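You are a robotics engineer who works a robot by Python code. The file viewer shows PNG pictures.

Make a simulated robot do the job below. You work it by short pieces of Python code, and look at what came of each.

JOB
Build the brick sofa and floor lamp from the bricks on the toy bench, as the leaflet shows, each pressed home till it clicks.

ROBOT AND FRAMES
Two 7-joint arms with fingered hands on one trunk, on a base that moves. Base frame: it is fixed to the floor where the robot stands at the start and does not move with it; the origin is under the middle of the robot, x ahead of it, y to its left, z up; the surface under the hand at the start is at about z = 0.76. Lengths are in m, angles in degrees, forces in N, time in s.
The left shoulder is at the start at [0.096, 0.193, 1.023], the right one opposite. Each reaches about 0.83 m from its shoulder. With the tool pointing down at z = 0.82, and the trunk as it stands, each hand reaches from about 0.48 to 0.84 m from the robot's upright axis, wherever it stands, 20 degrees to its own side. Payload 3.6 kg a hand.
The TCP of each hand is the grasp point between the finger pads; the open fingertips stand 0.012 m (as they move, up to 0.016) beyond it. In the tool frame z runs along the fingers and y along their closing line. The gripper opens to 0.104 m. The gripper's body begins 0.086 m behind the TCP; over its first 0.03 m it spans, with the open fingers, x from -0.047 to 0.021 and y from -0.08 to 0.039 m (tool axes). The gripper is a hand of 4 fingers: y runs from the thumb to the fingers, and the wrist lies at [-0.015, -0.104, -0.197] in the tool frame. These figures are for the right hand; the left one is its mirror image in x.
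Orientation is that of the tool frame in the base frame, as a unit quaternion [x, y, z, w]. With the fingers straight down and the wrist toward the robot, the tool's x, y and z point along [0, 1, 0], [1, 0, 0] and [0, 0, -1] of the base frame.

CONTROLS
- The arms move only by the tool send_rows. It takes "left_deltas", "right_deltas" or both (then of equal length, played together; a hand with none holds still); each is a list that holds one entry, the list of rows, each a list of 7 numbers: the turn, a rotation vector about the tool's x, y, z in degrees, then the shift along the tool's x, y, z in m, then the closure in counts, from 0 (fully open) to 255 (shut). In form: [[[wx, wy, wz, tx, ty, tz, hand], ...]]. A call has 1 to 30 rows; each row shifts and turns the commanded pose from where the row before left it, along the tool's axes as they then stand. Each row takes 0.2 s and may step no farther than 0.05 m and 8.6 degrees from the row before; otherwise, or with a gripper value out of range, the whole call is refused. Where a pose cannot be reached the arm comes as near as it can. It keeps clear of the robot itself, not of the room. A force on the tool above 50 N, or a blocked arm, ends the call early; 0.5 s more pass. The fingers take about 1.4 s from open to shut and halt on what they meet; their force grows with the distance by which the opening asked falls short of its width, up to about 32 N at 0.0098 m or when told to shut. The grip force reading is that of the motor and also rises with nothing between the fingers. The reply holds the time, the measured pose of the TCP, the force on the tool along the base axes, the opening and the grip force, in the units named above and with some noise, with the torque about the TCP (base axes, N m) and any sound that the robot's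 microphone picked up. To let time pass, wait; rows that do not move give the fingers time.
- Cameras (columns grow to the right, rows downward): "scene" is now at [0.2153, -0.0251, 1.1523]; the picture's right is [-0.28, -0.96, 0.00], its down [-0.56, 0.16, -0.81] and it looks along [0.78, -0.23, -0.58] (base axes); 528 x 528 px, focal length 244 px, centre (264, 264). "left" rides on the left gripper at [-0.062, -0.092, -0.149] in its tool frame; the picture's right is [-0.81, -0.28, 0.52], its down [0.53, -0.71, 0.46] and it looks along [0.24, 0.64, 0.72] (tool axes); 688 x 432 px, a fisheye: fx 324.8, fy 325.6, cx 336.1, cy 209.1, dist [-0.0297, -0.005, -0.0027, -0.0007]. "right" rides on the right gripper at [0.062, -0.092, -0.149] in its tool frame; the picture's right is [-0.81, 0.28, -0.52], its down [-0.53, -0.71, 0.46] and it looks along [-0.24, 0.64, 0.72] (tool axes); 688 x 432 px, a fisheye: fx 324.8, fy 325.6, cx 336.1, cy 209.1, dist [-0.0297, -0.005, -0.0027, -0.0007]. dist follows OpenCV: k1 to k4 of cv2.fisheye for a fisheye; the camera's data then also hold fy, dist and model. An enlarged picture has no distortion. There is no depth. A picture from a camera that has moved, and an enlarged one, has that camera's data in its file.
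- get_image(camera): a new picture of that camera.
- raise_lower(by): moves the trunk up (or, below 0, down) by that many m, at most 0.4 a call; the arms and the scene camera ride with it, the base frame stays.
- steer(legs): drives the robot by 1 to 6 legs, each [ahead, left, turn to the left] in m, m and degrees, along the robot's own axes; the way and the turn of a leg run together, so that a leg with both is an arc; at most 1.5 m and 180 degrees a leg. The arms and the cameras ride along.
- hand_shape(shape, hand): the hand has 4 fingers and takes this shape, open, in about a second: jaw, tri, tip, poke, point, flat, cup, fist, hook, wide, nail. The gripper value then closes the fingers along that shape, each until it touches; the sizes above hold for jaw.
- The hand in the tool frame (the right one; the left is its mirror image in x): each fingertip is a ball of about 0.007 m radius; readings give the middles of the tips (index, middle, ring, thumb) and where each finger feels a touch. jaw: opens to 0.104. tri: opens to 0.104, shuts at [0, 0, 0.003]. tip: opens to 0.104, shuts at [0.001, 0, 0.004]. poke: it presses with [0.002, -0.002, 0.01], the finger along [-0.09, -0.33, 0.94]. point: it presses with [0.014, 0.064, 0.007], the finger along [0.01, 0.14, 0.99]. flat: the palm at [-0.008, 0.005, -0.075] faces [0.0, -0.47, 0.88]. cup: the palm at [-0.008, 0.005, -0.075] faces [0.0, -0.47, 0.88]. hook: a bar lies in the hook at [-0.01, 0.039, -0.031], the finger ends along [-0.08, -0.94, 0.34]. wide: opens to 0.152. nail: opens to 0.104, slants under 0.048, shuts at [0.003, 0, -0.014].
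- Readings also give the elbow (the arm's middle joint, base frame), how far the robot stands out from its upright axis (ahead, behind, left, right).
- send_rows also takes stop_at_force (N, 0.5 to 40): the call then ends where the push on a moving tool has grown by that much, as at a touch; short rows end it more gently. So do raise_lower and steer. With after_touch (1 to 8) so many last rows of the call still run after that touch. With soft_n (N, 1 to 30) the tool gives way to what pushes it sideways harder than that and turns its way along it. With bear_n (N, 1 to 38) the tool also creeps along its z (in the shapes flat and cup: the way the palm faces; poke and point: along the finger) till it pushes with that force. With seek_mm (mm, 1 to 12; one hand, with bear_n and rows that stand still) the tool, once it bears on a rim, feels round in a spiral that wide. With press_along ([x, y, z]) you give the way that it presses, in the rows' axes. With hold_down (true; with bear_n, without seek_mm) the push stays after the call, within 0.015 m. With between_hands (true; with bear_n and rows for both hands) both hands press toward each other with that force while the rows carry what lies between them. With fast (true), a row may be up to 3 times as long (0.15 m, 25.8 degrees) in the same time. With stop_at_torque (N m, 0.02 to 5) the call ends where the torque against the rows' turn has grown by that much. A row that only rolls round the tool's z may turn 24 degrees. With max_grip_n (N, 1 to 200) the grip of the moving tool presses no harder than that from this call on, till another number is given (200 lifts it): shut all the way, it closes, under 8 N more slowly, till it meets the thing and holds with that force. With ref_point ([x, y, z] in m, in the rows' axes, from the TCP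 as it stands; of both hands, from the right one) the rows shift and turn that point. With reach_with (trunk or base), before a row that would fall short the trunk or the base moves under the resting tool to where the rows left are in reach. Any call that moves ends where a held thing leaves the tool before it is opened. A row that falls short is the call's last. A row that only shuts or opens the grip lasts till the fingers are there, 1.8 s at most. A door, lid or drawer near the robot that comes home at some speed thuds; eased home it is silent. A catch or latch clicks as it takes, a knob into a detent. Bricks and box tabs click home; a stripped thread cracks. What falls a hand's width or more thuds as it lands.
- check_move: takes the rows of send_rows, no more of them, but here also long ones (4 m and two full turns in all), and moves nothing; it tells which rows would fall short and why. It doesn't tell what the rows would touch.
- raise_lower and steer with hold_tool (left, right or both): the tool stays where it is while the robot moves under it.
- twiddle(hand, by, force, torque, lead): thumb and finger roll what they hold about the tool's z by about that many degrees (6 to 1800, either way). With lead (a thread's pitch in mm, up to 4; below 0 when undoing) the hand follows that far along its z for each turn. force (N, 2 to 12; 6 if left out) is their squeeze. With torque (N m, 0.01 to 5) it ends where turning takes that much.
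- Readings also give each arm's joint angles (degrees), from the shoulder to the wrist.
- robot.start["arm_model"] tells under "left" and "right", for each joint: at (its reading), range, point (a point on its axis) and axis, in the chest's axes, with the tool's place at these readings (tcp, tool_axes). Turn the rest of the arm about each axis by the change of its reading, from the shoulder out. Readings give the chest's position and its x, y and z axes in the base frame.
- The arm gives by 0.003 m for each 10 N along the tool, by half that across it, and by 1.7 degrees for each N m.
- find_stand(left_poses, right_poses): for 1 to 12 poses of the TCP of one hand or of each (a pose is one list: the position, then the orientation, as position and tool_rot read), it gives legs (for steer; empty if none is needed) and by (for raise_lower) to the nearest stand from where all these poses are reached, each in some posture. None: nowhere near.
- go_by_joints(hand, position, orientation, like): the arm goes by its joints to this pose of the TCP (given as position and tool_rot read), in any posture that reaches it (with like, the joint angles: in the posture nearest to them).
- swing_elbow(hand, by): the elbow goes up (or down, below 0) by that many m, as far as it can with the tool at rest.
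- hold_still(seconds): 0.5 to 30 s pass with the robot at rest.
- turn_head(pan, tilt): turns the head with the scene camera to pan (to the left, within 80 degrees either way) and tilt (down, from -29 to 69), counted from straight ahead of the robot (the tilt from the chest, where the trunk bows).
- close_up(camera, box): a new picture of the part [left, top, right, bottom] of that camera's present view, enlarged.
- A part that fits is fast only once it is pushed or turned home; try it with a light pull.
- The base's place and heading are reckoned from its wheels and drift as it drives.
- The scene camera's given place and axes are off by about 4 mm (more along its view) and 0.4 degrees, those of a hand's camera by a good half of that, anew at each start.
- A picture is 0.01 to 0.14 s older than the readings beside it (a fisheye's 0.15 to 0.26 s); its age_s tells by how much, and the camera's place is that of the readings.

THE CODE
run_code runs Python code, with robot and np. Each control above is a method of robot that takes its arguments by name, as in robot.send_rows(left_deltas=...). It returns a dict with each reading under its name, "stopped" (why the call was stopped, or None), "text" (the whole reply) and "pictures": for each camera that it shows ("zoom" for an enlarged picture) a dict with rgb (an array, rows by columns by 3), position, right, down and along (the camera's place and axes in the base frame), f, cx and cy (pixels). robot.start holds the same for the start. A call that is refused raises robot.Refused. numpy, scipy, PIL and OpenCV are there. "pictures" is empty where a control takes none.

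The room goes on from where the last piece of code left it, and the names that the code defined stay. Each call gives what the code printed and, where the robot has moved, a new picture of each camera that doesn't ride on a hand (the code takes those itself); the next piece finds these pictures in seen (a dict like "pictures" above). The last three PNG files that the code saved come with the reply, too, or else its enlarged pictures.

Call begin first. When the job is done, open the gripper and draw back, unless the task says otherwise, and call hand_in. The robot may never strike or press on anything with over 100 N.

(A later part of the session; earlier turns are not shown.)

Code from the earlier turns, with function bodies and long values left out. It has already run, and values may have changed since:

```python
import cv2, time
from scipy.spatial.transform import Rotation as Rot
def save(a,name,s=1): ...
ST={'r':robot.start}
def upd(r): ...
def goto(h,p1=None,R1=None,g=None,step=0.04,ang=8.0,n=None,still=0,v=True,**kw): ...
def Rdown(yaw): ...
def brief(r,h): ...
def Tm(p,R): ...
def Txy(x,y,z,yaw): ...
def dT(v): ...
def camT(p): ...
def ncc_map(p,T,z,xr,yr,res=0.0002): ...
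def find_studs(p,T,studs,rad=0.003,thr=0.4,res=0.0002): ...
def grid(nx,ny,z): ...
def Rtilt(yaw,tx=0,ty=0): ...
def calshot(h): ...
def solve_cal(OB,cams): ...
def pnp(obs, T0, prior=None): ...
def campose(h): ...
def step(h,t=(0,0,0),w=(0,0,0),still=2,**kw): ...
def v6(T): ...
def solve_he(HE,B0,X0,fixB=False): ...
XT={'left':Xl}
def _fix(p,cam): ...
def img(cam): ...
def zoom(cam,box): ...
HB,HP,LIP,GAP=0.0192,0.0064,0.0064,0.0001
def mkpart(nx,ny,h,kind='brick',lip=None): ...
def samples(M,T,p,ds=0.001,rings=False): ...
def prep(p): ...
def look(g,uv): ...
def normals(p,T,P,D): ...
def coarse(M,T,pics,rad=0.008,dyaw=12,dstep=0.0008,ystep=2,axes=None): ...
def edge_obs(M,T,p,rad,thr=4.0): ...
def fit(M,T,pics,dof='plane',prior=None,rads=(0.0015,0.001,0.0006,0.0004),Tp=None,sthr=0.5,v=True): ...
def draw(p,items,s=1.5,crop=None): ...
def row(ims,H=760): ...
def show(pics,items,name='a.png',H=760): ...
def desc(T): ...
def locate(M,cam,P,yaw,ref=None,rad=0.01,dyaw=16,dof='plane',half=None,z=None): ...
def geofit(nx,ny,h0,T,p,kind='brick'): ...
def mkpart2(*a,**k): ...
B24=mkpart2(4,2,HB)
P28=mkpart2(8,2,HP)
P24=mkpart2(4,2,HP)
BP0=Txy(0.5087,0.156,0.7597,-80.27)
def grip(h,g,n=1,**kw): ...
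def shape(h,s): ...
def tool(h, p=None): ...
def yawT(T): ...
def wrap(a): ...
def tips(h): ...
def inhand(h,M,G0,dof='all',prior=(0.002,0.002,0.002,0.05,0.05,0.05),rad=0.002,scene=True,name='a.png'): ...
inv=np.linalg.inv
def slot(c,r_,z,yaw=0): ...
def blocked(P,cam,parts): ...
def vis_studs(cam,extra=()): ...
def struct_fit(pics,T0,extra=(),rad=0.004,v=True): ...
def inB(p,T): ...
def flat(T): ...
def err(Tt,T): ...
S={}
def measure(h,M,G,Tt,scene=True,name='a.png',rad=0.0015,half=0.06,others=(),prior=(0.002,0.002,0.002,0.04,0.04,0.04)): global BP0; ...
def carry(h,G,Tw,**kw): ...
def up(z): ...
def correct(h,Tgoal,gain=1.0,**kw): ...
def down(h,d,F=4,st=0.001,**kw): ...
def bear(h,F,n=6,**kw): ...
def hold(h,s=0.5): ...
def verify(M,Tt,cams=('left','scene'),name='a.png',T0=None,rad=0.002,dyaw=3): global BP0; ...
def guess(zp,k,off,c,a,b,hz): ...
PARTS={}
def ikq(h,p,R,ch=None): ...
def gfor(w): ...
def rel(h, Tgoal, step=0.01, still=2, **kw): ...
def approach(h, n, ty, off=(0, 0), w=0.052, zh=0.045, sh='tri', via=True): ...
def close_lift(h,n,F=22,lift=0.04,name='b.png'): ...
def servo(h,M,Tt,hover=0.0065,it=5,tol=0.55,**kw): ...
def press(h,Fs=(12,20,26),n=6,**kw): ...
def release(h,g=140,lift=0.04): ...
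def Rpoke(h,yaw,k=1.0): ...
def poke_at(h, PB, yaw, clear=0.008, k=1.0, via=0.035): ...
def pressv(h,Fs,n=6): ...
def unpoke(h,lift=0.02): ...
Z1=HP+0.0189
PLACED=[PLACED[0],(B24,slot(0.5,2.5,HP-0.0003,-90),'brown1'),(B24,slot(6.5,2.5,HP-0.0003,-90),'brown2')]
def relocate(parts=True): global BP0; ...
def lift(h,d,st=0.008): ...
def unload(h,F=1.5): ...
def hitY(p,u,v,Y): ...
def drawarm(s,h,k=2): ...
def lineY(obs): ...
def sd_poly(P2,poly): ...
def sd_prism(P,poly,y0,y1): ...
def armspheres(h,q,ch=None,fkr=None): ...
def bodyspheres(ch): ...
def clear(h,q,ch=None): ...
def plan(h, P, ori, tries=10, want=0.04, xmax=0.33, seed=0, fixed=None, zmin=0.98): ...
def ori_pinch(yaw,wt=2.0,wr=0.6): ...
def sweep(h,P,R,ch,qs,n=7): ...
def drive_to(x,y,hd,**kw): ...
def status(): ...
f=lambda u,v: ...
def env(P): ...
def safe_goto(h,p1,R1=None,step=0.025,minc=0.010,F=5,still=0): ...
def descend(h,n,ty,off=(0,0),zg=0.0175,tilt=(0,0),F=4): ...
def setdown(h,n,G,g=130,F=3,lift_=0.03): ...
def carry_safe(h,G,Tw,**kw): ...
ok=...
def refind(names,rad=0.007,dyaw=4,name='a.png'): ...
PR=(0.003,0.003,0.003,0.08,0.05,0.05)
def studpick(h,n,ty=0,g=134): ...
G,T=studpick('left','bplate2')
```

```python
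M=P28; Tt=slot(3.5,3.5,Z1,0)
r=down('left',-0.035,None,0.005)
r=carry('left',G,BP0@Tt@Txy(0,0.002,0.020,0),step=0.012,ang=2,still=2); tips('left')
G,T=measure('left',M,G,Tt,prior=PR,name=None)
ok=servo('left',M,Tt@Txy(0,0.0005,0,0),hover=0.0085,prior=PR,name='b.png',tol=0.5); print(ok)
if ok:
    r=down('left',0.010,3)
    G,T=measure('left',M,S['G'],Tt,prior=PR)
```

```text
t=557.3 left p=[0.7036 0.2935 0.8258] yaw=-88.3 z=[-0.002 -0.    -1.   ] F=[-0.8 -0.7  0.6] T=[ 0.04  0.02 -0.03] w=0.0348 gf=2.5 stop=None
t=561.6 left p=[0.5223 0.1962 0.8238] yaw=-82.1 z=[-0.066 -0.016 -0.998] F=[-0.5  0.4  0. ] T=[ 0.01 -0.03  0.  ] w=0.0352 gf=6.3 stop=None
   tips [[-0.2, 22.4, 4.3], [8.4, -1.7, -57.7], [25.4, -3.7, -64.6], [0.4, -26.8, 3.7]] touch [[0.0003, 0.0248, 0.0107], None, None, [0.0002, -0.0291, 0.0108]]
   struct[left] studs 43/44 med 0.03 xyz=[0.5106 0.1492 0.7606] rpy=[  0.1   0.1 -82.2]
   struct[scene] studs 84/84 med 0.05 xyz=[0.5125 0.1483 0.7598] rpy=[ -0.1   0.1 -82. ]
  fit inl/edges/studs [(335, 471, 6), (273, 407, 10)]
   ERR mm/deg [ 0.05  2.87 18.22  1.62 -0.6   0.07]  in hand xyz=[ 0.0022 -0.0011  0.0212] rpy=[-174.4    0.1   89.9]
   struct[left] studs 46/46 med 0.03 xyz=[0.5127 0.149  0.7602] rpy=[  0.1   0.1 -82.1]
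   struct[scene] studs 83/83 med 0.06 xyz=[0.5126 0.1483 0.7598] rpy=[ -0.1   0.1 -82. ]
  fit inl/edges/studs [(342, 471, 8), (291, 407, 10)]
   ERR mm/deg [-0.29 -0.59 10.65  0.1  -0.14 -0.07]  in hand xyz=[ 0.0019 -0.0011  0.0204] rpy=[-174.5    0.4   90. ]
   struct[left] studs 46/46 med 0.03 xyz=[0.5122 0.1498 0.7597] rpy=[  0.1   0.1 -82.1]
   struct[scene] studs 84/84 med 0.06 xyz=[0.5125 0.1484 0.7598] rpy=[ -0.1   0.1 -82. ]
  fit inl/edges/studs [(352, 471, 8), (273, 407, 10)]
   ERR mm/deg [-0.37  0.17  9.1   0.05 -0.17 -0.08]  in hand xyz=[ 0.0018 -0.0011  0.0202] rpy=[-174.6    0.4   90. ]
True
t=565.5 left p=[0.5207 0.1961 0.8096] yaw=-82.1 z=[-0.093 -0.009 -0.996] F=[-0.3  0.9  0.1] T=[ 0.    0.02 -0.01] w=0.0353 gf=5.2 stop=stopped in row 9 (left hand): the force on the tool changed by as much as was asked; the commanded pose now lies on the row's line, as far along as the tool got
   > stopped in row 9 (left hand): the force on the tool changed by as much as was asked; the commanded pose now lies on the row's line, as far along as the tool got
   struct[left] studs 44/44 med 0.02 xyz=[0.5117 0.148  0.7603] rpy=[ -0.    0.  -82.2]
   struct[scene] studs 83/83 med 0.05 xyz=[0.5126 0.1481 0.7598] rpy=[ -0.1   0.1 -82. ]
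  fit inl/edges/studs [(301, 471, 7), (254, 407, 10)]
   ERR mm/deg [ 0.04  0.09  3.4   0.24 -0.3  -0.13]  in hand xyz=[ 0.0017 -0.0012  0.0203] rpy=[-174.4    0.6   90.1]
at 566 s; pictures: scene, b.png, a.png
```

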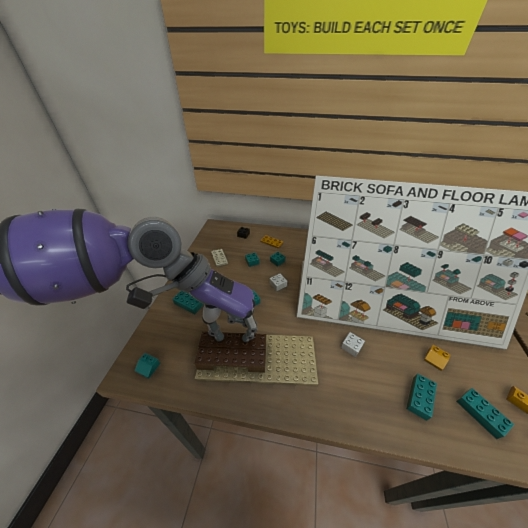

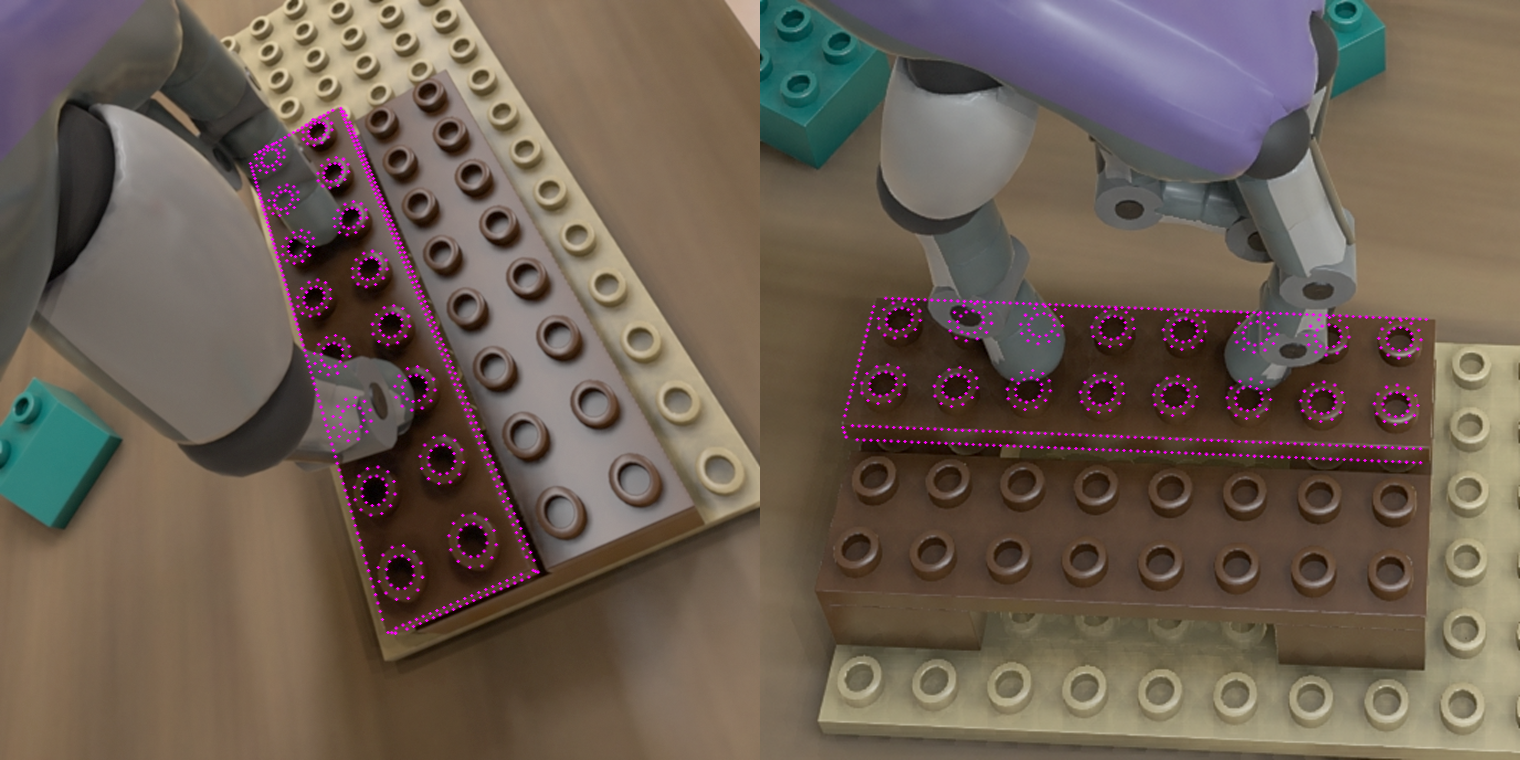

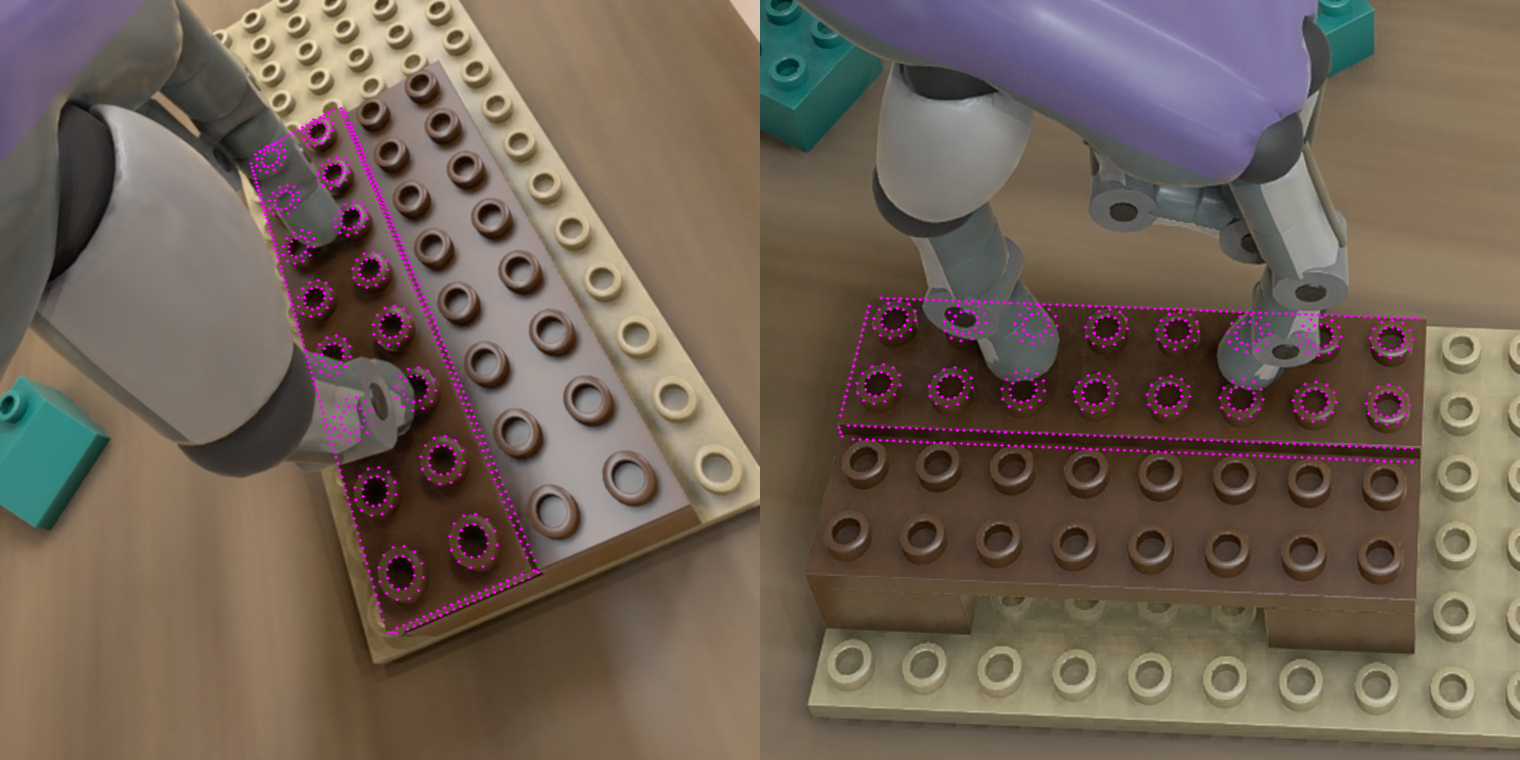

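```python
ok=pressv('left',(10,18,24,28,32)); tips('left'); print(ok)
G,T=measure('left',M,S['G'],Tt,prior=PR,rad=0.003,name='b.png')
unload('left'); r=down('left',-0.001,None)
r=grip('left',140,2); brief(r,'left')
r=down('left',-0.008,None,0.002); r=lift('left',0.04)
T=verify(M,Tt)
```

```text
t=566.9 left p=[0.5207 0.1943 0.8083] yaw=-82.1 z=[-0.094 -0.005 -0.996] F=[-1.7 -1.  11.6] T=[-0.01  0.02 -0.01] w=0.0365 gf=5.9 stop=None
t=568.3 left p=[0.5214 0.1947 0.8063] yaw=-82.1 z=[-0.094 -0.005 -0.996] F=[-1.2 -0.2 17.4] T=[ 0.09  0.04 -0.06] w=0.037 gf=5.8 stop=None
t=569.7 left p=[0.5214 0.1943 0.8028] yaw=-82.0 z=[-0.093 -0.003 -0.996] F=[-0.3  1.8 23.3] T=[ 0.18  0.03 -0.04] w=0.0376 gf=5.9 stop=None
   > heard: click
   tips [[-0.7, 22.0, 3.3], [8.4, -1.7, -57.7], [25.4, -3.7, -64.6], [-0.8, -28.8, 3.1]] touch [[0.0008, 0.0214, 0.0097], None, None, [-0.0002, -0.0302, 0.0096]]
True
   struct[left] studs 44/44 med 0.03 xyz=[0.5127 0.1481 0.7613] rpy=[  0.    0.1 -82. ]
   struct[scene] studs 83/84 med 0.04 xyz=[0.5125 0.1481 0.7598] rpy=[ -0.1   0.1 -82. ]
  fit inl/edges/studs [(286, 471, 8), (245, 407, 10)]
   ERR mm/deg [ 0.06  0.48 -0.98 -0.74  0.09  0.06]  in hand xyz=[ 0.0017 -0.0027  0.0195] rpy=[-175.4    0.5   90. ]
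t=570.9 left p=[0.5211 0.1958 0.8054] yaw=-82.1 z=[-0.1   -0.001 -0.995] F=[-0.1 -0.5  2.9] T=[-0.04 -0.01 -0.02] w=0.0364 gf=5.5 stop=None
t=571.2 left p=[0.521  0.1959 0.8055] yaw=-82.1 z=[-0.1   -0.001 -0.995] F=[0.6 0.7 0.7] T=[-0.03  0.02 -0.04] w=0.0364 gf=5.8 stop=None
t=572.4 left p=[0.5211 0.1961 0.8059] yaw=-82.2 z=[-0.1    0.001 -0.995] F=[ 0.3 -0.9 -0.2] T=[-0.01  0.    0.02] w=0.0479 gf=0.0 stop=None
t=573.7 left p=[0.5231 0.1966 0.8118] yaw=-82.1 z=[-0.1   -0.001 -0.995] F=[ 0.  -0.1 -0.4] T=[-0.03 -0.   -0.01] w=0.0477 gf=0.1 stop=None
t=575.4 left p=[0.5207 0.1954 0.8528] yaw=-82.1 z=[-0.1   -0.001 -0.995] F=[-0.2 -0.2  0.1] T=[-0.01  0.02 -0.02] w=0.0477 gf=0.1 stop=None
   struct[left] studs 32/32 med 0.03 xyz=[0.5118 0.1476 0.7608] rpy=[ -0.  -0. -82.]
   struct[scene] studs 81/84 med 0.05 xyz=[0.5118 0.148  0.7598] rpy=[ -0.1   0.1 -81.9]
  fit inl/edges/studs [(274, 439, 9), (260, 407, 16)]
   VERIFY [-0.07  0.24 -0.64 -0.93  0.26  0.16]
at 575 s; pictures: scene, b.png, a.png
```

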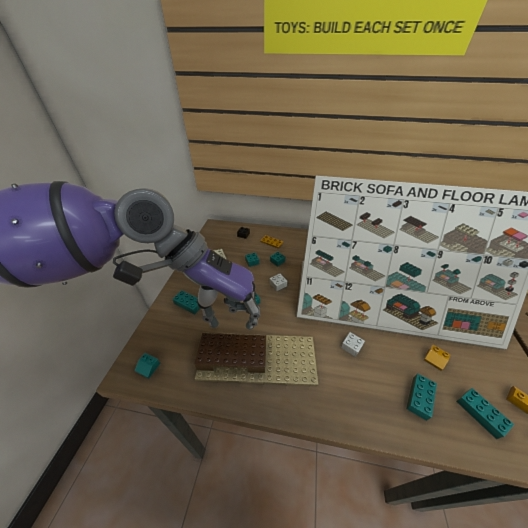

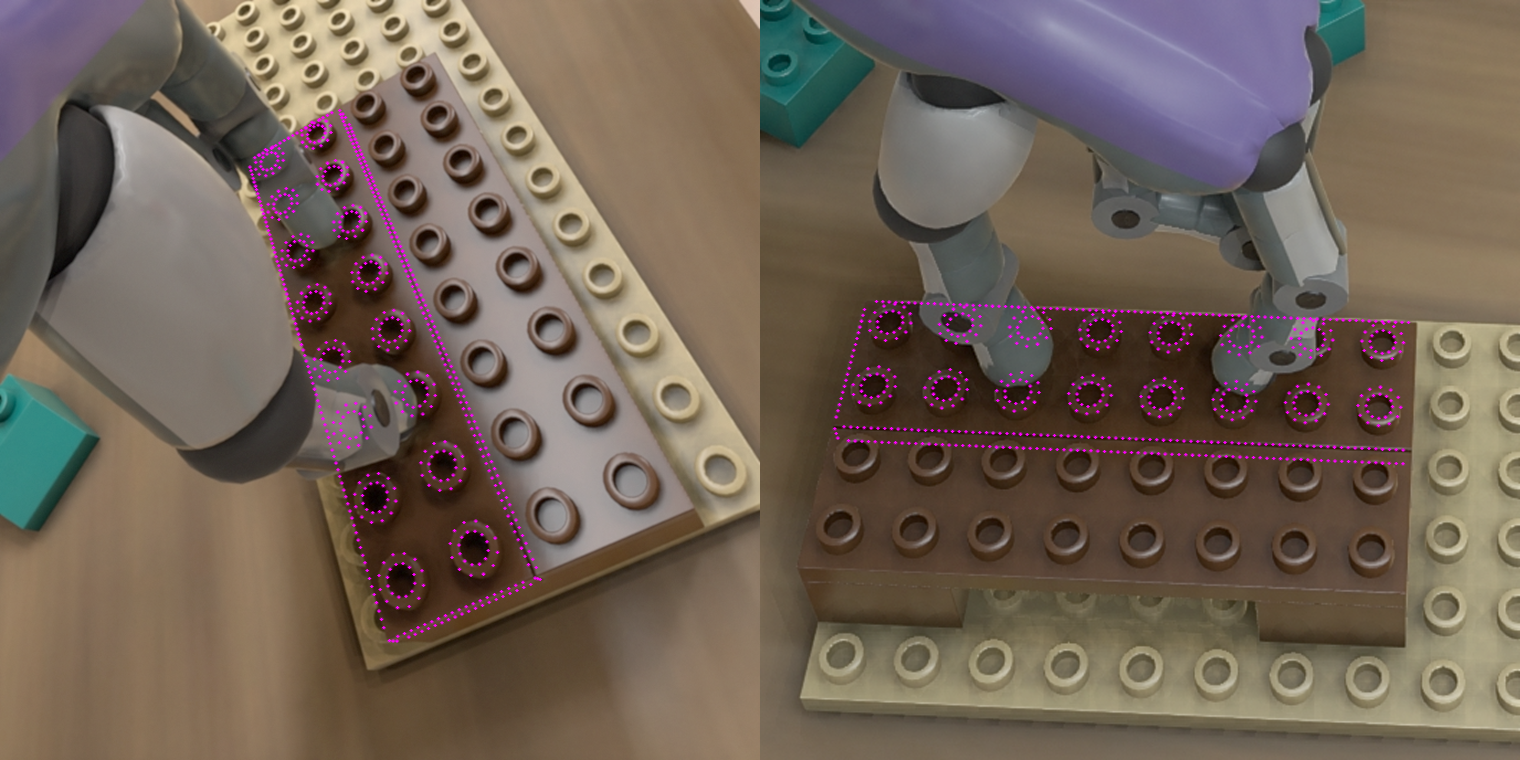

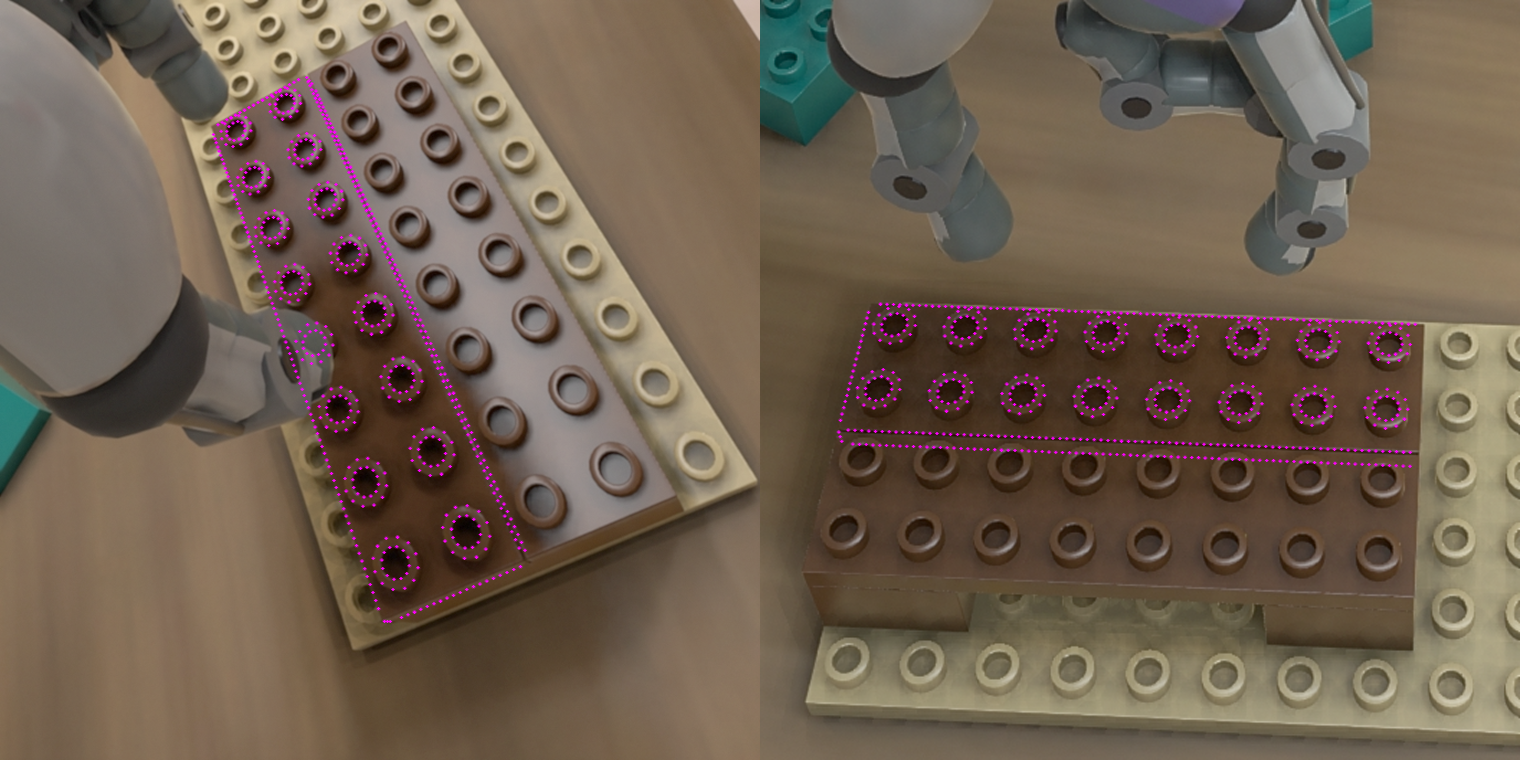

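```python
PLACED.append((P28,Tt@up(-0.0004),'bplate2')); PARTS.pop('bplate2'); Z2=Z1+HP-0.0002
print(ikq('left',[0.784,0.3145,0.78],Rdown(32)))
r=goto('left',[0.62,0.28,0.86],Rdown(-20))
G,T=studpick('left','cream',g=137)
```

```text
(array([107.,  33., -87.,  69.,  43., -70.,  78.]), np.float64(0.0), 45)
t=577.6 left p=[0.6216 0.2814 0.8609] yaw=-19.9 z=[ 0.003 -0.008 -1.   ] F=[-0.1 -0.7  0.4] T=[-0.01 -0.    0.01] w=0.0477 gf=0.0 stop=None
t=581.2 left p=[0.7838 0.3149 0.7958] yaw=32.0 z=[-0.001  0.004 -1.   ] F=[-0.1 -0.6 -0.5] T=[-0.02  0.02 -0.03] w=0.0482 gf=0.1 stop=None
  fit inl/edges/studs [(252, 279, 7)]
   xyz=[0.7838 0.3151 0.7597] rpy=[ 0.   0.  32.2] 21.0
t=582.4 left p=[0.7838 0.3163 0.7824] yaw=32.0 z=[-0.003  0.005 -1.   ] F=[0.2 0.2 0.2] T=[0.   0.   0.04] w=0.0482 gf=0.1 stop=None
t=584.9 left p=[0.783  0.3166 0.7772] yaw=32.0 z=[-0.003  0.005 -1.   ] F=[-0.5  0.2  0.8] T=[-0.02  0.01  0.01] w=0.0482 gf=0.0 stop=stopped in row 10 (left hand): the force on the tool changed by as much as was asked; the commanded pose now lies on the row's line, as far along as the tool got
   > stopped in row 10 (left hand): the force on the tool changed by as much as was asked; the commanded pose now lies on the row's line, as far along as the tool got
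t=585.9 left p=[0.7829 0.3166 0.7767] yaw=32.0 z=[-0.001  0.004 -1.   ] F=[-1.2  1.3  2.4] T=[0.03 0.   0.  ] w=0.0488 gf=0.1 stop=None
   tips [[-0.3, 31.0, 3.8], [8.6, -4.1, -46.7], [25.3, -7.0, -55.0], [0.3, -32.0, 3.5]] touch [[-0.0007, 0.0307, 0.0096], None, None, [0.0003, -0.0295, 0.0092]]
  fit inl/edges/studs [(200, 279, 7)]
   world xyz=[0.7852 0.3142 0.7593] rpy=[-0.   0.1 32.1] in hand xyz=[0.0001 0.0008 0.0178] rpy=[179.8  -0.1  89.9]
t=587.0 left p=[0.7827 0.3161 0.7771] yaw=32.0 z=[ 0.001  0.004 -1.   ] F=[-0.8  0.1  4.8] T=[ 0.04 -0.02  0.  ] w=0.0452 gf=4.8 stop=None
t=588.9 left p=[0.7836 0.3157 0.7872] yaw=32.0 z=[-0.003  0.005 -1.   ] F=[ 0.2 -0.  -0.7] T=[-0.   -0.01 -0.01] w=0.0372 gf=3.9 stop=None
   tips [[1.3, 25.1, 3.9], [7.4, -3.7, -53.3], [25.1, -5.9, -61.3], [-1.6, -25.8, 2.6]] touch [[0.0004, 0.026, 0.0113], None, None, [-0.001, -0.0277, 0.0111]]
  fit inl/edges/studs [(149, 279, 3)]
   world xyz=[0.7834 0.3138 0.7702] rpy=[ 7.2 -2.  32.6] in hand xyz=[ 0.0005 -0.0021  0.0176] rpy=[-173.     2.    89.4]
at 589 s; pictures: scene, a.png
```

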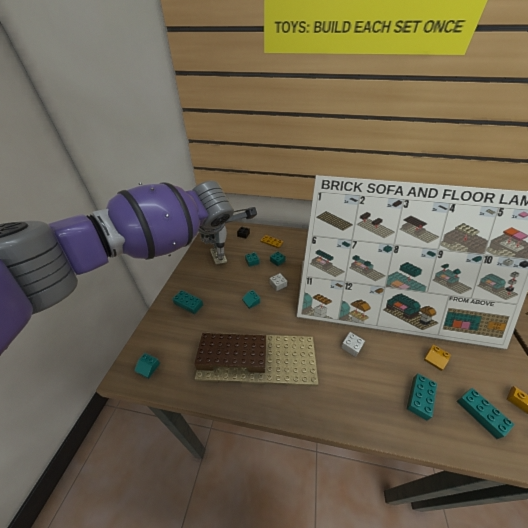

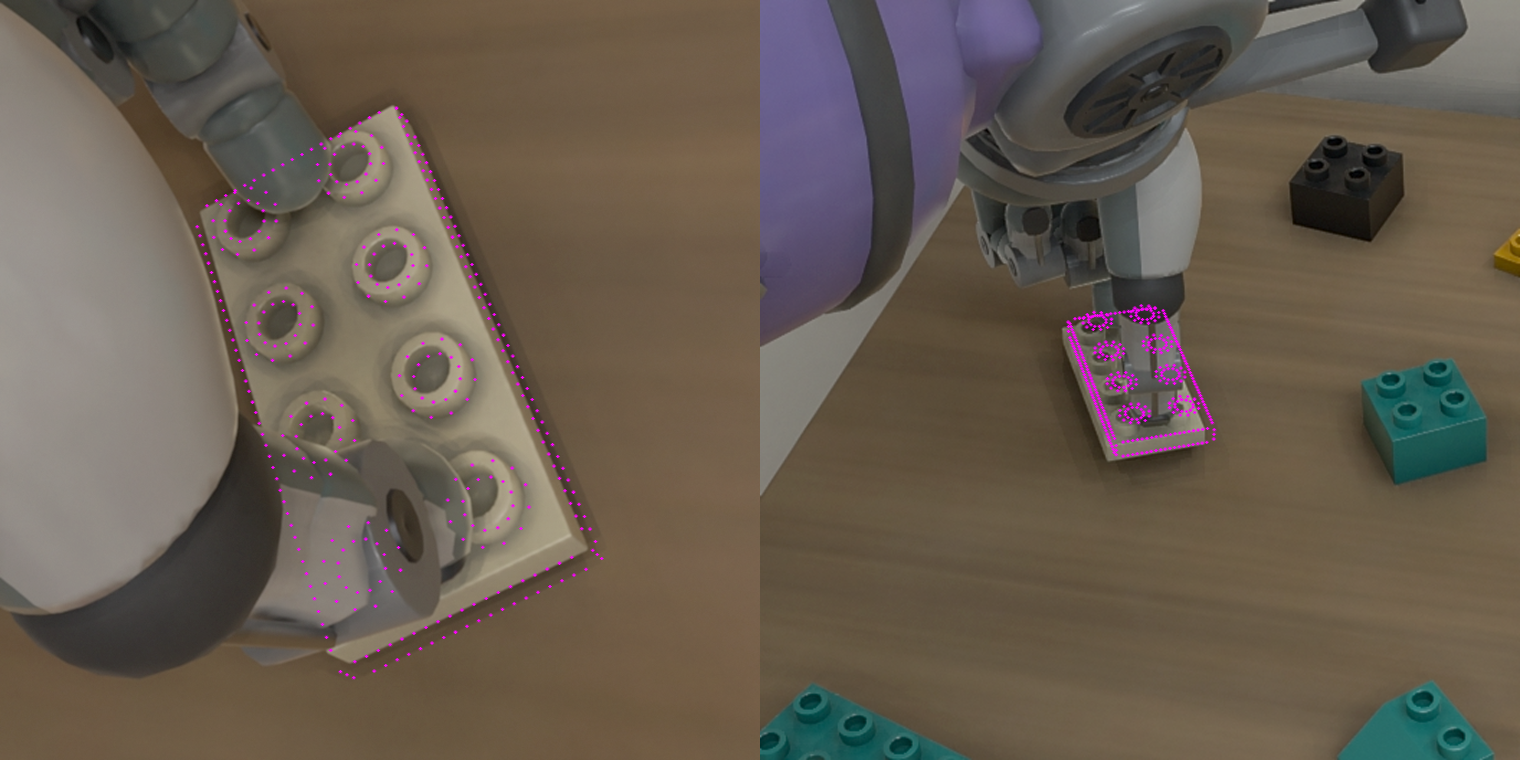

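```python
M=P24
G0=Tm([0.001,-0.001,0.0203],Rot.from_euler('xyz',[-178,0,90],degrees=True))
G,T=inhand('left',M,G0,rad=0.002,prior=(0.004,0.004,0.004,0.1,0.1,0.1),name='b.png')
Tt=slot(3.5,1.5,Z2,0)
r=down('left',-0.05,None,0.005)
r=carry('left',G,Txy(0.62,0.25,0.83,-30),step=0.015,ang=4)
r=carry('left',G,BP0@Tt@up(0.018),step=0.012,ang=3,still=2); tips('left')
G,T=measure('left',M,G,Tt,prior=PR)
```

```text
fit inl/edges/studs [(231, 279, 3)]
   world xyz=[0.7851 0.3164 0.7669] rpy=[ 5.2 -0.6 31.9] in hand xyz=[0.0018 0.0007 0.0209] rpy=[-175.     0.6   90.1]
t=591.3 left p=[0.7842 0.316  0.8391] yaw=32.0 z=[-0.001  0.004 -1.   ] F=[-0.3 -1.   0. ] T=[ 0.01 -0.   -0.01] w=0.037 gf=5.4 stop=None
t=595.0 left p=[0.6185 0.2484 0.8508] yaw=-29.8 z=[-0.048 -0.077 -0.996] F=[ 0.6 -0.5  0.5] T=[-0.01  0.03 -0.01] w=0.0368 gf=5.4 stop=None
t=599.0 left p=[0.4889 0.1939 0.8298] yaw=-82.0 z=[-0.09   0.002 -0.996] F=[-0.  -0.4  0.7] T=[ 0.02 -0.01  0.02] w=0.0368 gf=5.8 stop=None
   tips [[0.4, 24.3, 3.3], [9.2, -3.4, -58.2], [25.7, -4.4, -64.8], [0.6, -26.1, 2.4]] touch [[-0.0003, 0.0256, 0.0111], None, None, [-0.0003, -0.028, 0.0111]]
   struct[left] studs 24/26 med 0.04 xyz=[0.5108 0.1492 0.7611] rpy=[ -0.2   0.1 -82. ]
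   struct[scene] studs 61/64 med 0.08 xyz=[0.5117 0.148  0.7599] rpy=[ -0.1   0.1 -81.9]
  fit inl/edges/studs [(136, 279, 4), (203, 247, 4)]
   ERR mm/deg [-0.91  0.95 18.15  2.04  1.5   0.45]  in hand xyz=[0.0018 0.0002 0.0204] rpy=[-172.9   -0.8   89.5]
at 599 s; pictures: scene, b.png, a.png
```

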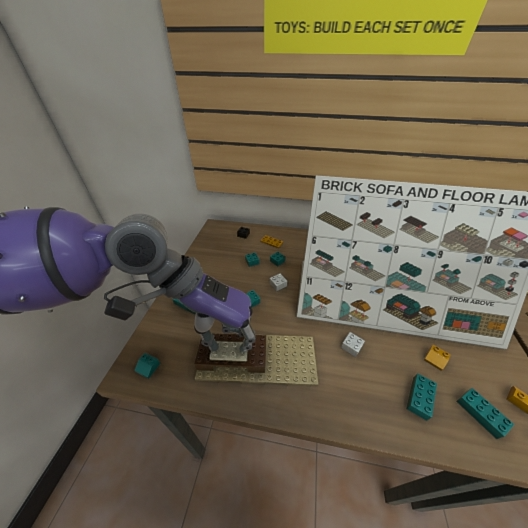

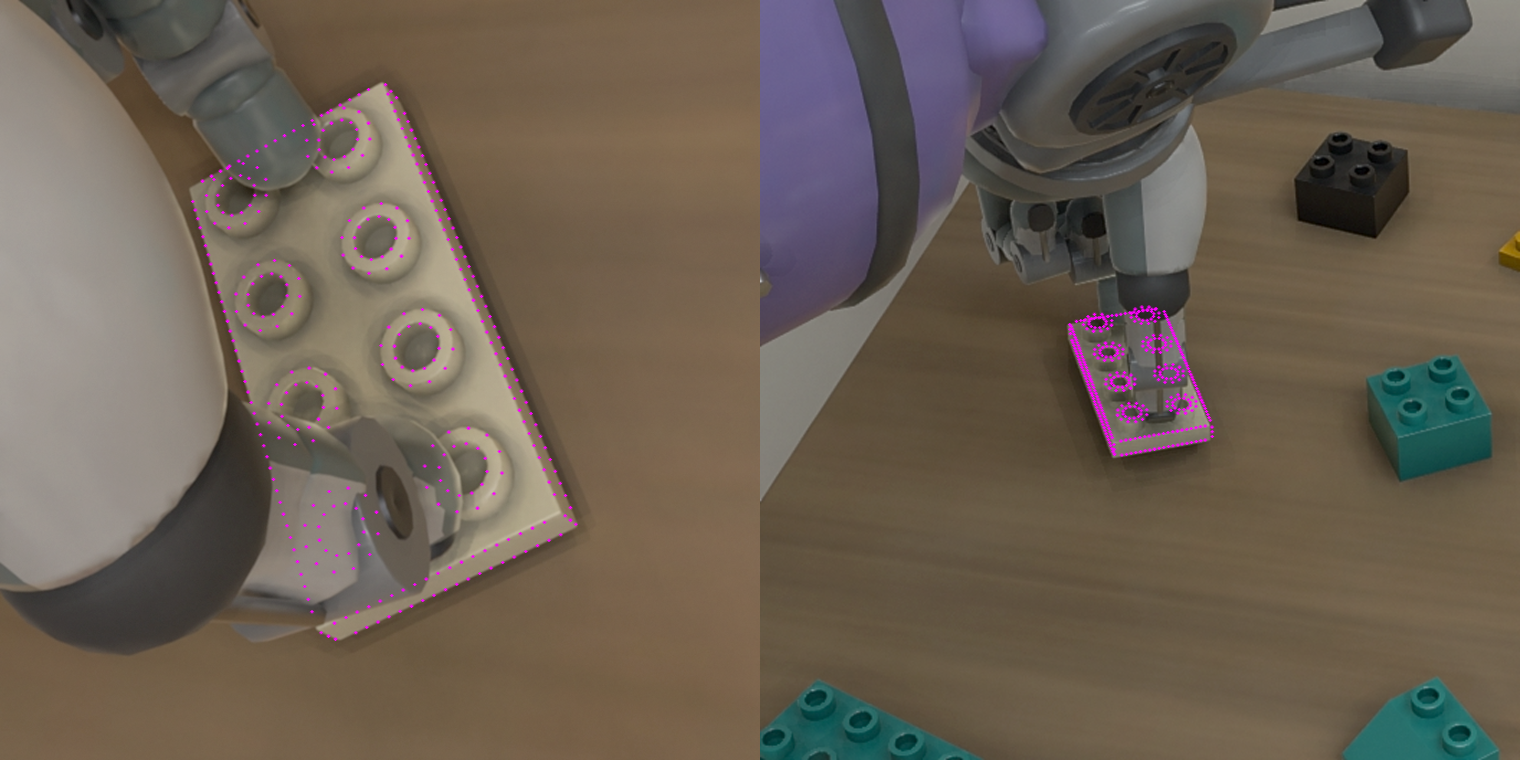

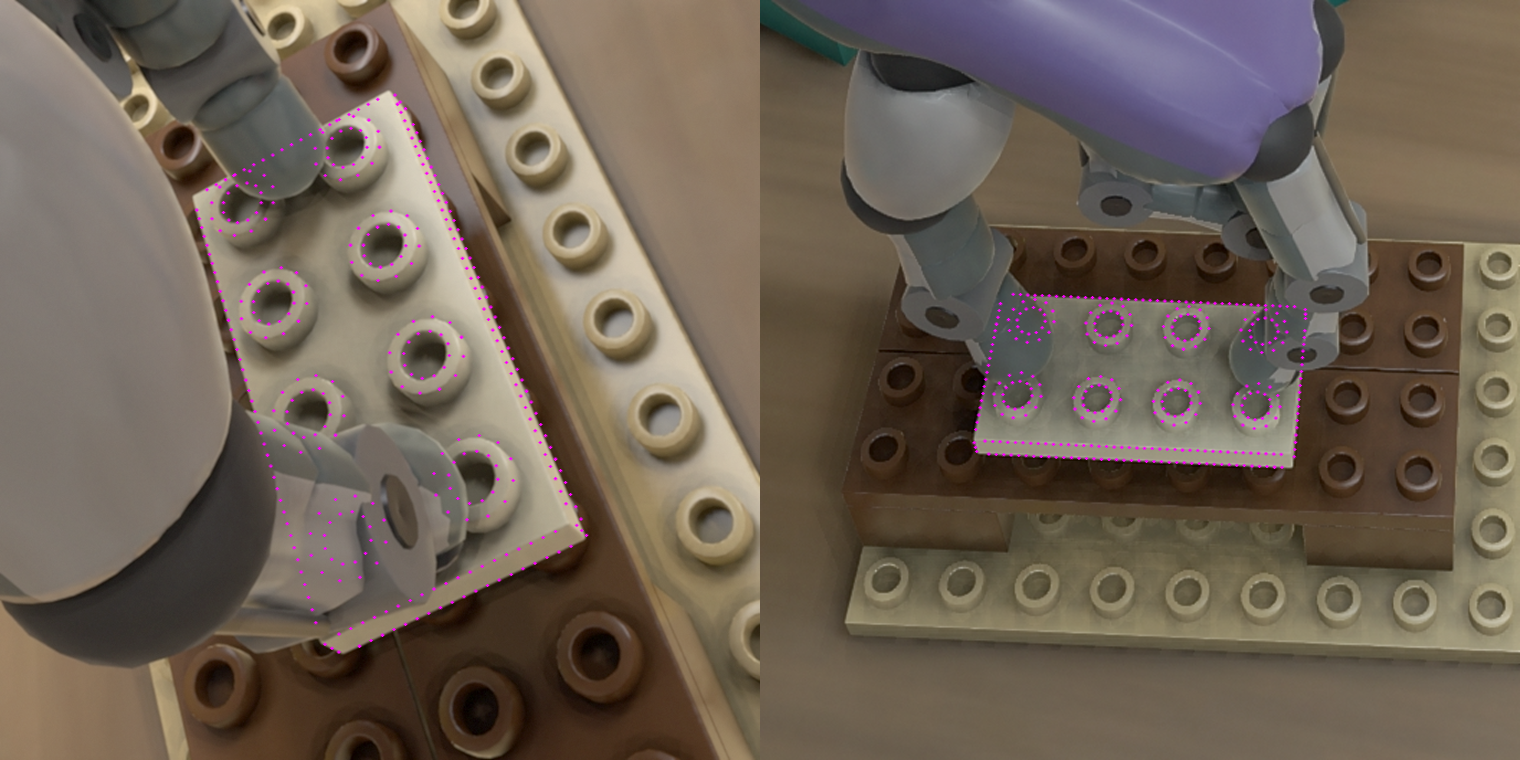

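```python
def servo(h,M,Tt,hover=0.0065,it=5,tol=0.55,ttol=1.5,**kw):
    for i in range(it):
        e=err(Tt@up(hover),S['T']); big=np.linalg.norm(e[:3])>2.5 or np.linalg.norm(e[3:])>3
        if np.hypot(e[0],e[1])<tol and abs(e[2])<1.5 and abs(e[5])<0.9 and np.hypot(e[3],e[4])<ttol: return True
        correct(h,Tt@up(hover),0.85 if big else 0.6); measure(h,M,S['G'],Tt,**kw)
    e=err(Tt@up(hover),S['T']); return np.hypot(e[0],e[1])<tol*1.7 and abs(e[5])<1.5 and np.hypot(e[3],e[4])<3
ok=servo('left',M,Tt,prior=PR,name='b.png'); print(ok)
if ok:
    r=down('left',0.009,3)
    G,T=measure('left',M,S['G'],Tt,prior=PR)
```

```text
struct[left] studs 22/23 med 0.04 xyz=[0.5118 0.1488 0.7607] rpy=[  0.1   0.1 -82. ]
   struct[scene] studs 63/65 med 0.07 xyz=[0.5117 0.1479 0.7601] rpy=[ -0.    0.1 -81.9]
  fit inl/edges/studs [(59, 279, 5), (210, 247, 4)]
   ERR mm/deg [-0.13  0.71  9.01  0.02 -0.53 -0.28]  in hand xyz=[0.0023 0.0003 0.0194] rpy=[-172.9   -0.1   90. ]
   struct[left] studs 23/24 med 0.04 xyz=[0.5121 0.149  0.7612] rpy=[  0.1   0.  -82. ]
   struct[scene] studs 63/65 med 0.07 xyz=[0.5116 0.1479 0.76  ] rpy=[ -0.    0.1 -81.9]
  fit inl/edges/studs [(203, 279, 5), (204, 247, 4)]
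   ERR mm/deg [-0.65 -0.51  6.3  -0.16  0.29 -0.02]  in hand xyz=[0.0019 0.0001 0.0202] rpy=[-173.1   -0.4   89.8]
   struct[left] studs 22/23 med 0.04 xyz=[0.5112 0.149  0.7598] rpy=[  0.1   0.2 -82. ]
   struct[scene] studs 62/64 med 0.07 xyz=[0.5116 0.1479 0.76  ] rpy=[ -0.    0.1 -81.9]
  fit inl/edges/studs [(179, 279, 5), (205, 247, 4)]
   ERR mm/deg [ 0.3   0.6   6.43 -0.16  0.37  0.01]  in hand xyz=[0.0019 0.0001 0.0201] rpy=[-173.1   -0.4   89.7]
   struct[left] studs 20/22 med 0.04 xyz=[0.5115 0.1473 0.7605] rpy=[  0.1   0.1 -82.1]
   struct[scene] studs 63/65 med 0.08 xyz=[0.5118 0.1479 0.7598] rpy=[ -0.    0.1 -81.9]
  fit inl/edges/studs [(203, 279, 4), (209, 247, 4)]
   ERR mm/deg [-0.12 -0.16  6.57  0.45 -0.16 -0.05]  in hand xyz=[0.002  0.0002 0.0202] rpy=[-173.1   -0.4   89.8]
True
t=603.8 left p=[0.4883 0.1939 0.8163] yaw=-82.1 z=[-0.112 -0.023 -0.993] F=[0.5 0.  0.9] T=[-0.05 -0.02  0.01] w=0.0371 gf=6.4 stop=stopped in row 6 (left hand): the force on the tool changed by as much as was asked; the commanded pose now lies on the row's line, as far along as the tool got
   > stopped in row 6 (left hand): the force on the tool changed by as much as was asked; the commanded pose now lies on the row's line, as far along as the tool got
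   struct[left] studs 21/23 med 0.05 xyz=[0.5112 0.1493 0.7593] rpy=[  0.1   0.1 -82. ]
   struct[scene] studs 65/67 med 0.07 xyz=[0.5115 0.1482 0.7599] rpy=[ -0.    0.1 -81.9]
  fit inl/edges/studs [(185, 279, 4), (212, 247, 4)]
   ERR mm/deg [-0.06  0.12  3.68  0.77  0.14  0.08]  in hand xyz=[ 0.002  -0.      0.0199] rpy=[-172.7   -0.7   89.7]
at 604 s; pictures: scene, b.png, a.png
```

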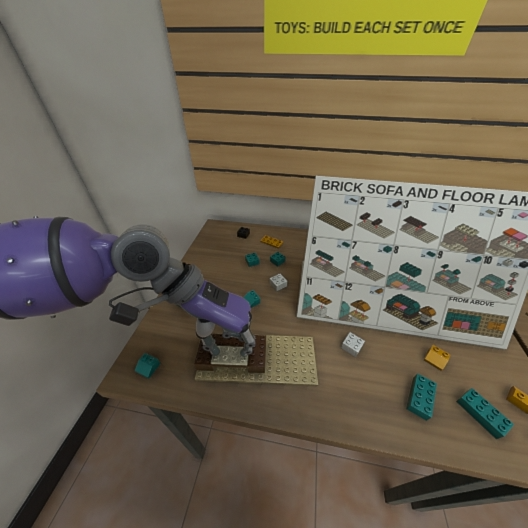

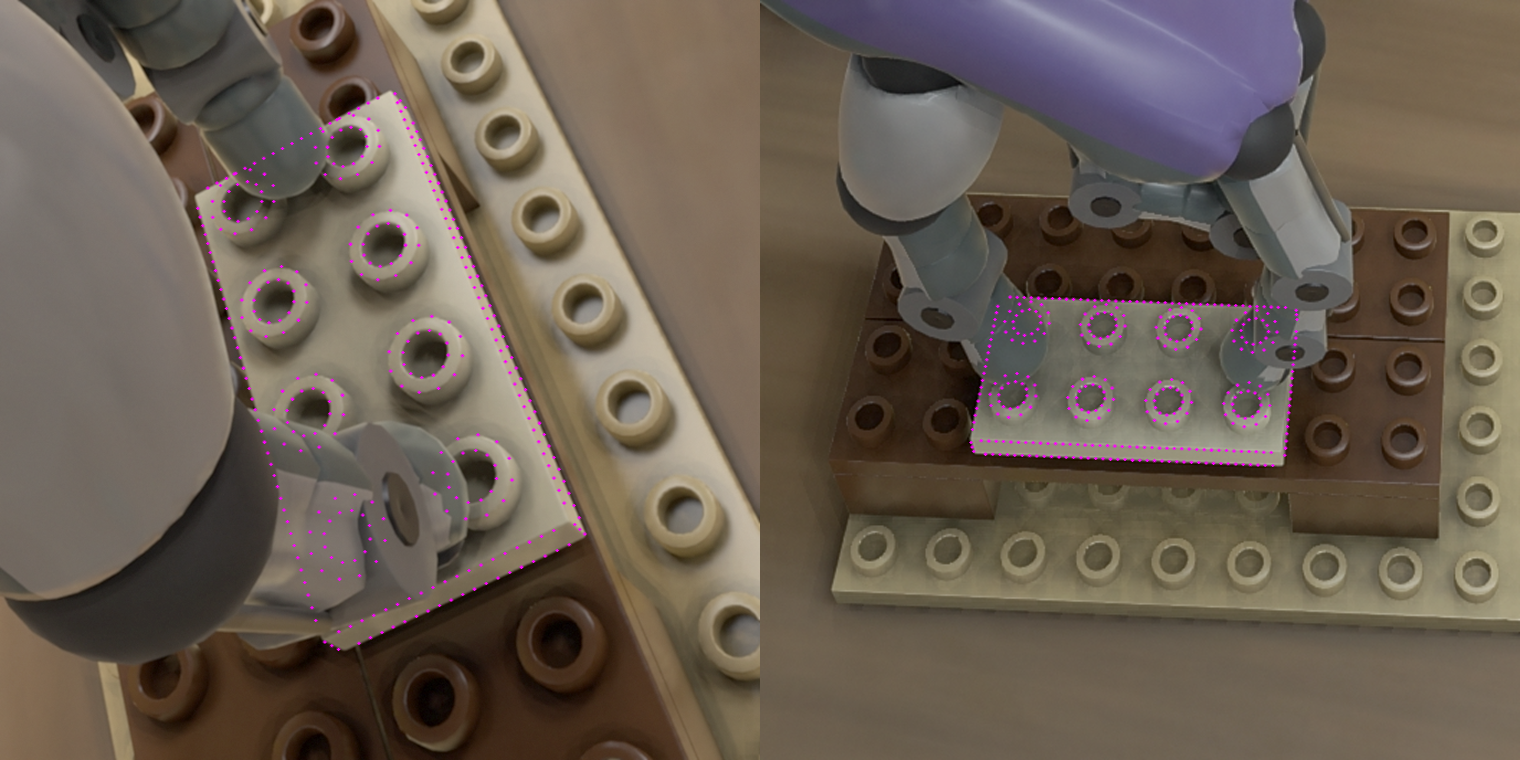

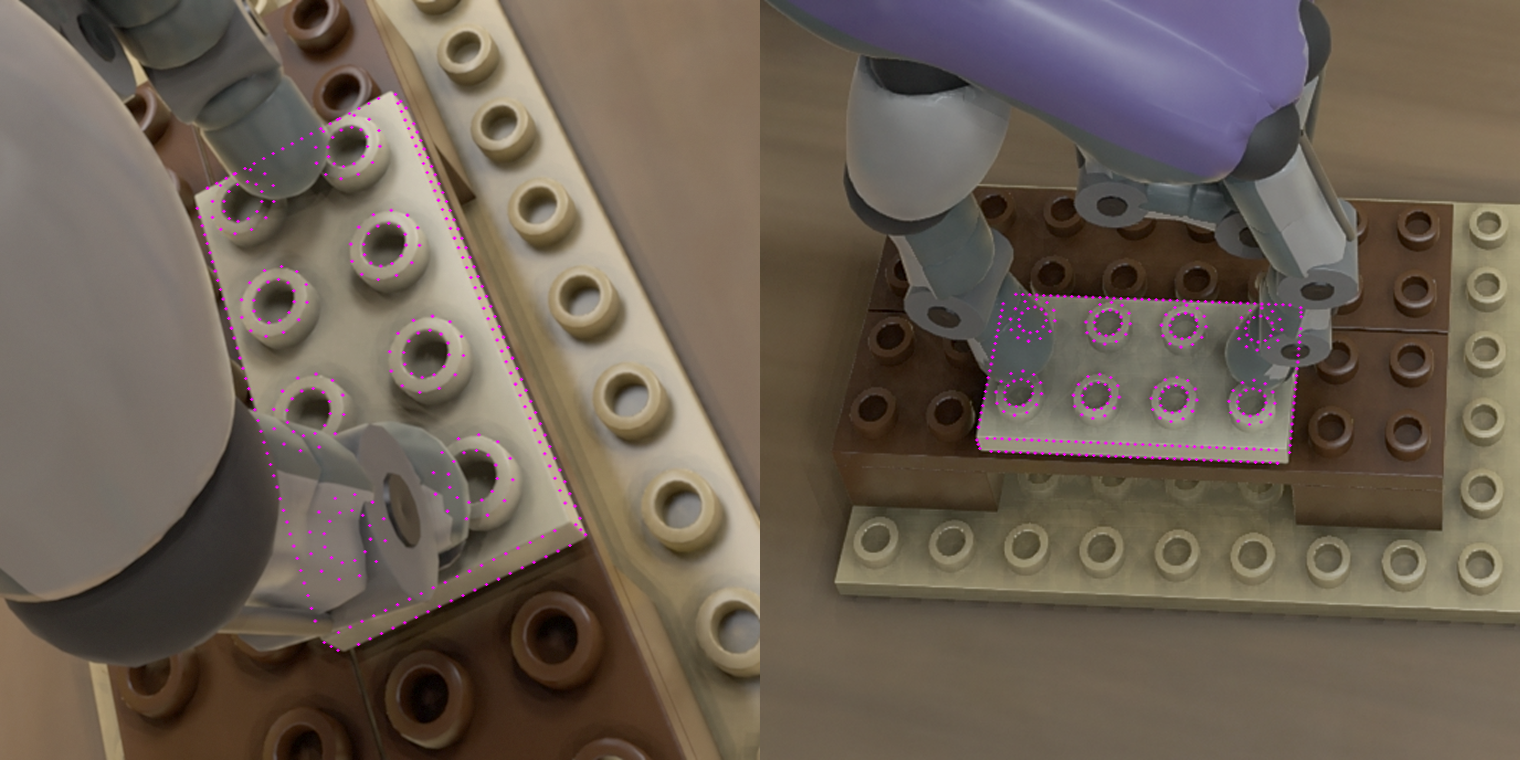

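```python
ok=pressv('left',(10,18,24,28)); tips('left'); print(ok)
unload('left'); r=down('left',-0.001,None)
r=grip('left',135,2); brief(r,'left')
r=down('left',-0.008,None,0.002); r=lift('left',0.04)
T=verify(M,Tt)
```

```text
t=605.1 left p=[0.4879 0.1932 0.8132] yaw=-82.3 z=[-0.106 -0.023 -0.994] F=[-0.8  0.5  9.6] T=[0.07 0.02 0.  ] w=0.0381 gf=5.8 stop=None
t=606.5 left p=[0.4893 0.1937 0.8126] yaw=-82.3 z=[-0.105 -0.025 -0.994] F=[-1.8  0.7 17.1] T=[ 0.08  0.06 -0.03] w=0.0386 gf=6.0 stop=None
t=608.0 left p=[0.4902 0.1925 0.8107] yaw=-82.3 z=[-0.103 -0.024 -0.994] F=[-2.3  1.5 24.7] T=[ 0.21  0.07 -0.06] w=0.0393 gf=6.1 stop=None
t=609.4 left p=[0.4904 0.1923 0.8103] yaw=-82.3 z=[-0.104 -0.022 -0.994] F=[-2.8  2.2 27. ] T=[ 0.27  0.07 -0.08] w=0.0401 gf=6.0 stop=None
   > heard: click
   tips [[-0.2, 23.5, 2.7], [9.2, -3.4, -58.2], [25.7, -4.4, -64.8], [-0.6, -26.5, 1.8]] touch [[0.0001, 0.0237, 0.0088], None, None, [-0.0005, -0.028, 0.0081]]
True
t=610.5 left p=[0.4902 0.1923 0.8102] yaw=-82.3 z=[-0.109 -0.024 -0.994] F=[-1.  -0.4  2.7] T=[ 0.04 -0.01  0.01] w=0.0382 gf=6.1 stop=None
t=610.9 left p=[0.4901 0.1924 0.8106] yaw=-82.2 z=[-0.11  -0.022 -0.994] F=[ 0.2 -0.4 -0.8] T=[0.01 0.   0.  ] w=0.0375 gf=6.2 stop=None
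t=612.1 left p=[0.4881 0.1933 0.811 ] yaw=-82.3 z=[-0.109 -0.024 -0.994] F=[ 0.3 -0.2  0.2] T=[ 0.01 -0.02  0.02] w=0.0491 gf=0.1 stop=None
t=613.3 left p=[0.4897 0.1934 0.8184] yaw=-82.3 z=[-0.109 -0.024 -0.994] F=[0.6 0.5 0.6] T=[ 0.   -0.01 -0.01] w=0.0491 gf=0.1 stop=None
t=614.9 left p=[0.4891 0.1939 0.8597] yaw=-82.3 z=[-0.109 -0.024 -0.994] F=[-1.2  0.3 -0.7] T=[-0.04  0.02  0.02] w=0.0491 gf=0.0 stop=None
   struct[left] studs 30/30 med 0.10 xyz=[0.5114 0.1488 0.7622] rpy=[  0.1   0.4 -82.5]
   struct[scene] studs 70/80 med 0.07 xyz=[0.5112 0.1479 0.7601] rpy=[ -0.1   0.1 -82.3]
  fit inl/edges/studs [(195, 215, 7), (243, 247, 8)]
   VERIFY [-0.07  0.24 -0.06  0.55  0.    0.12]
at 615 s; pictures: scene, a.png
```

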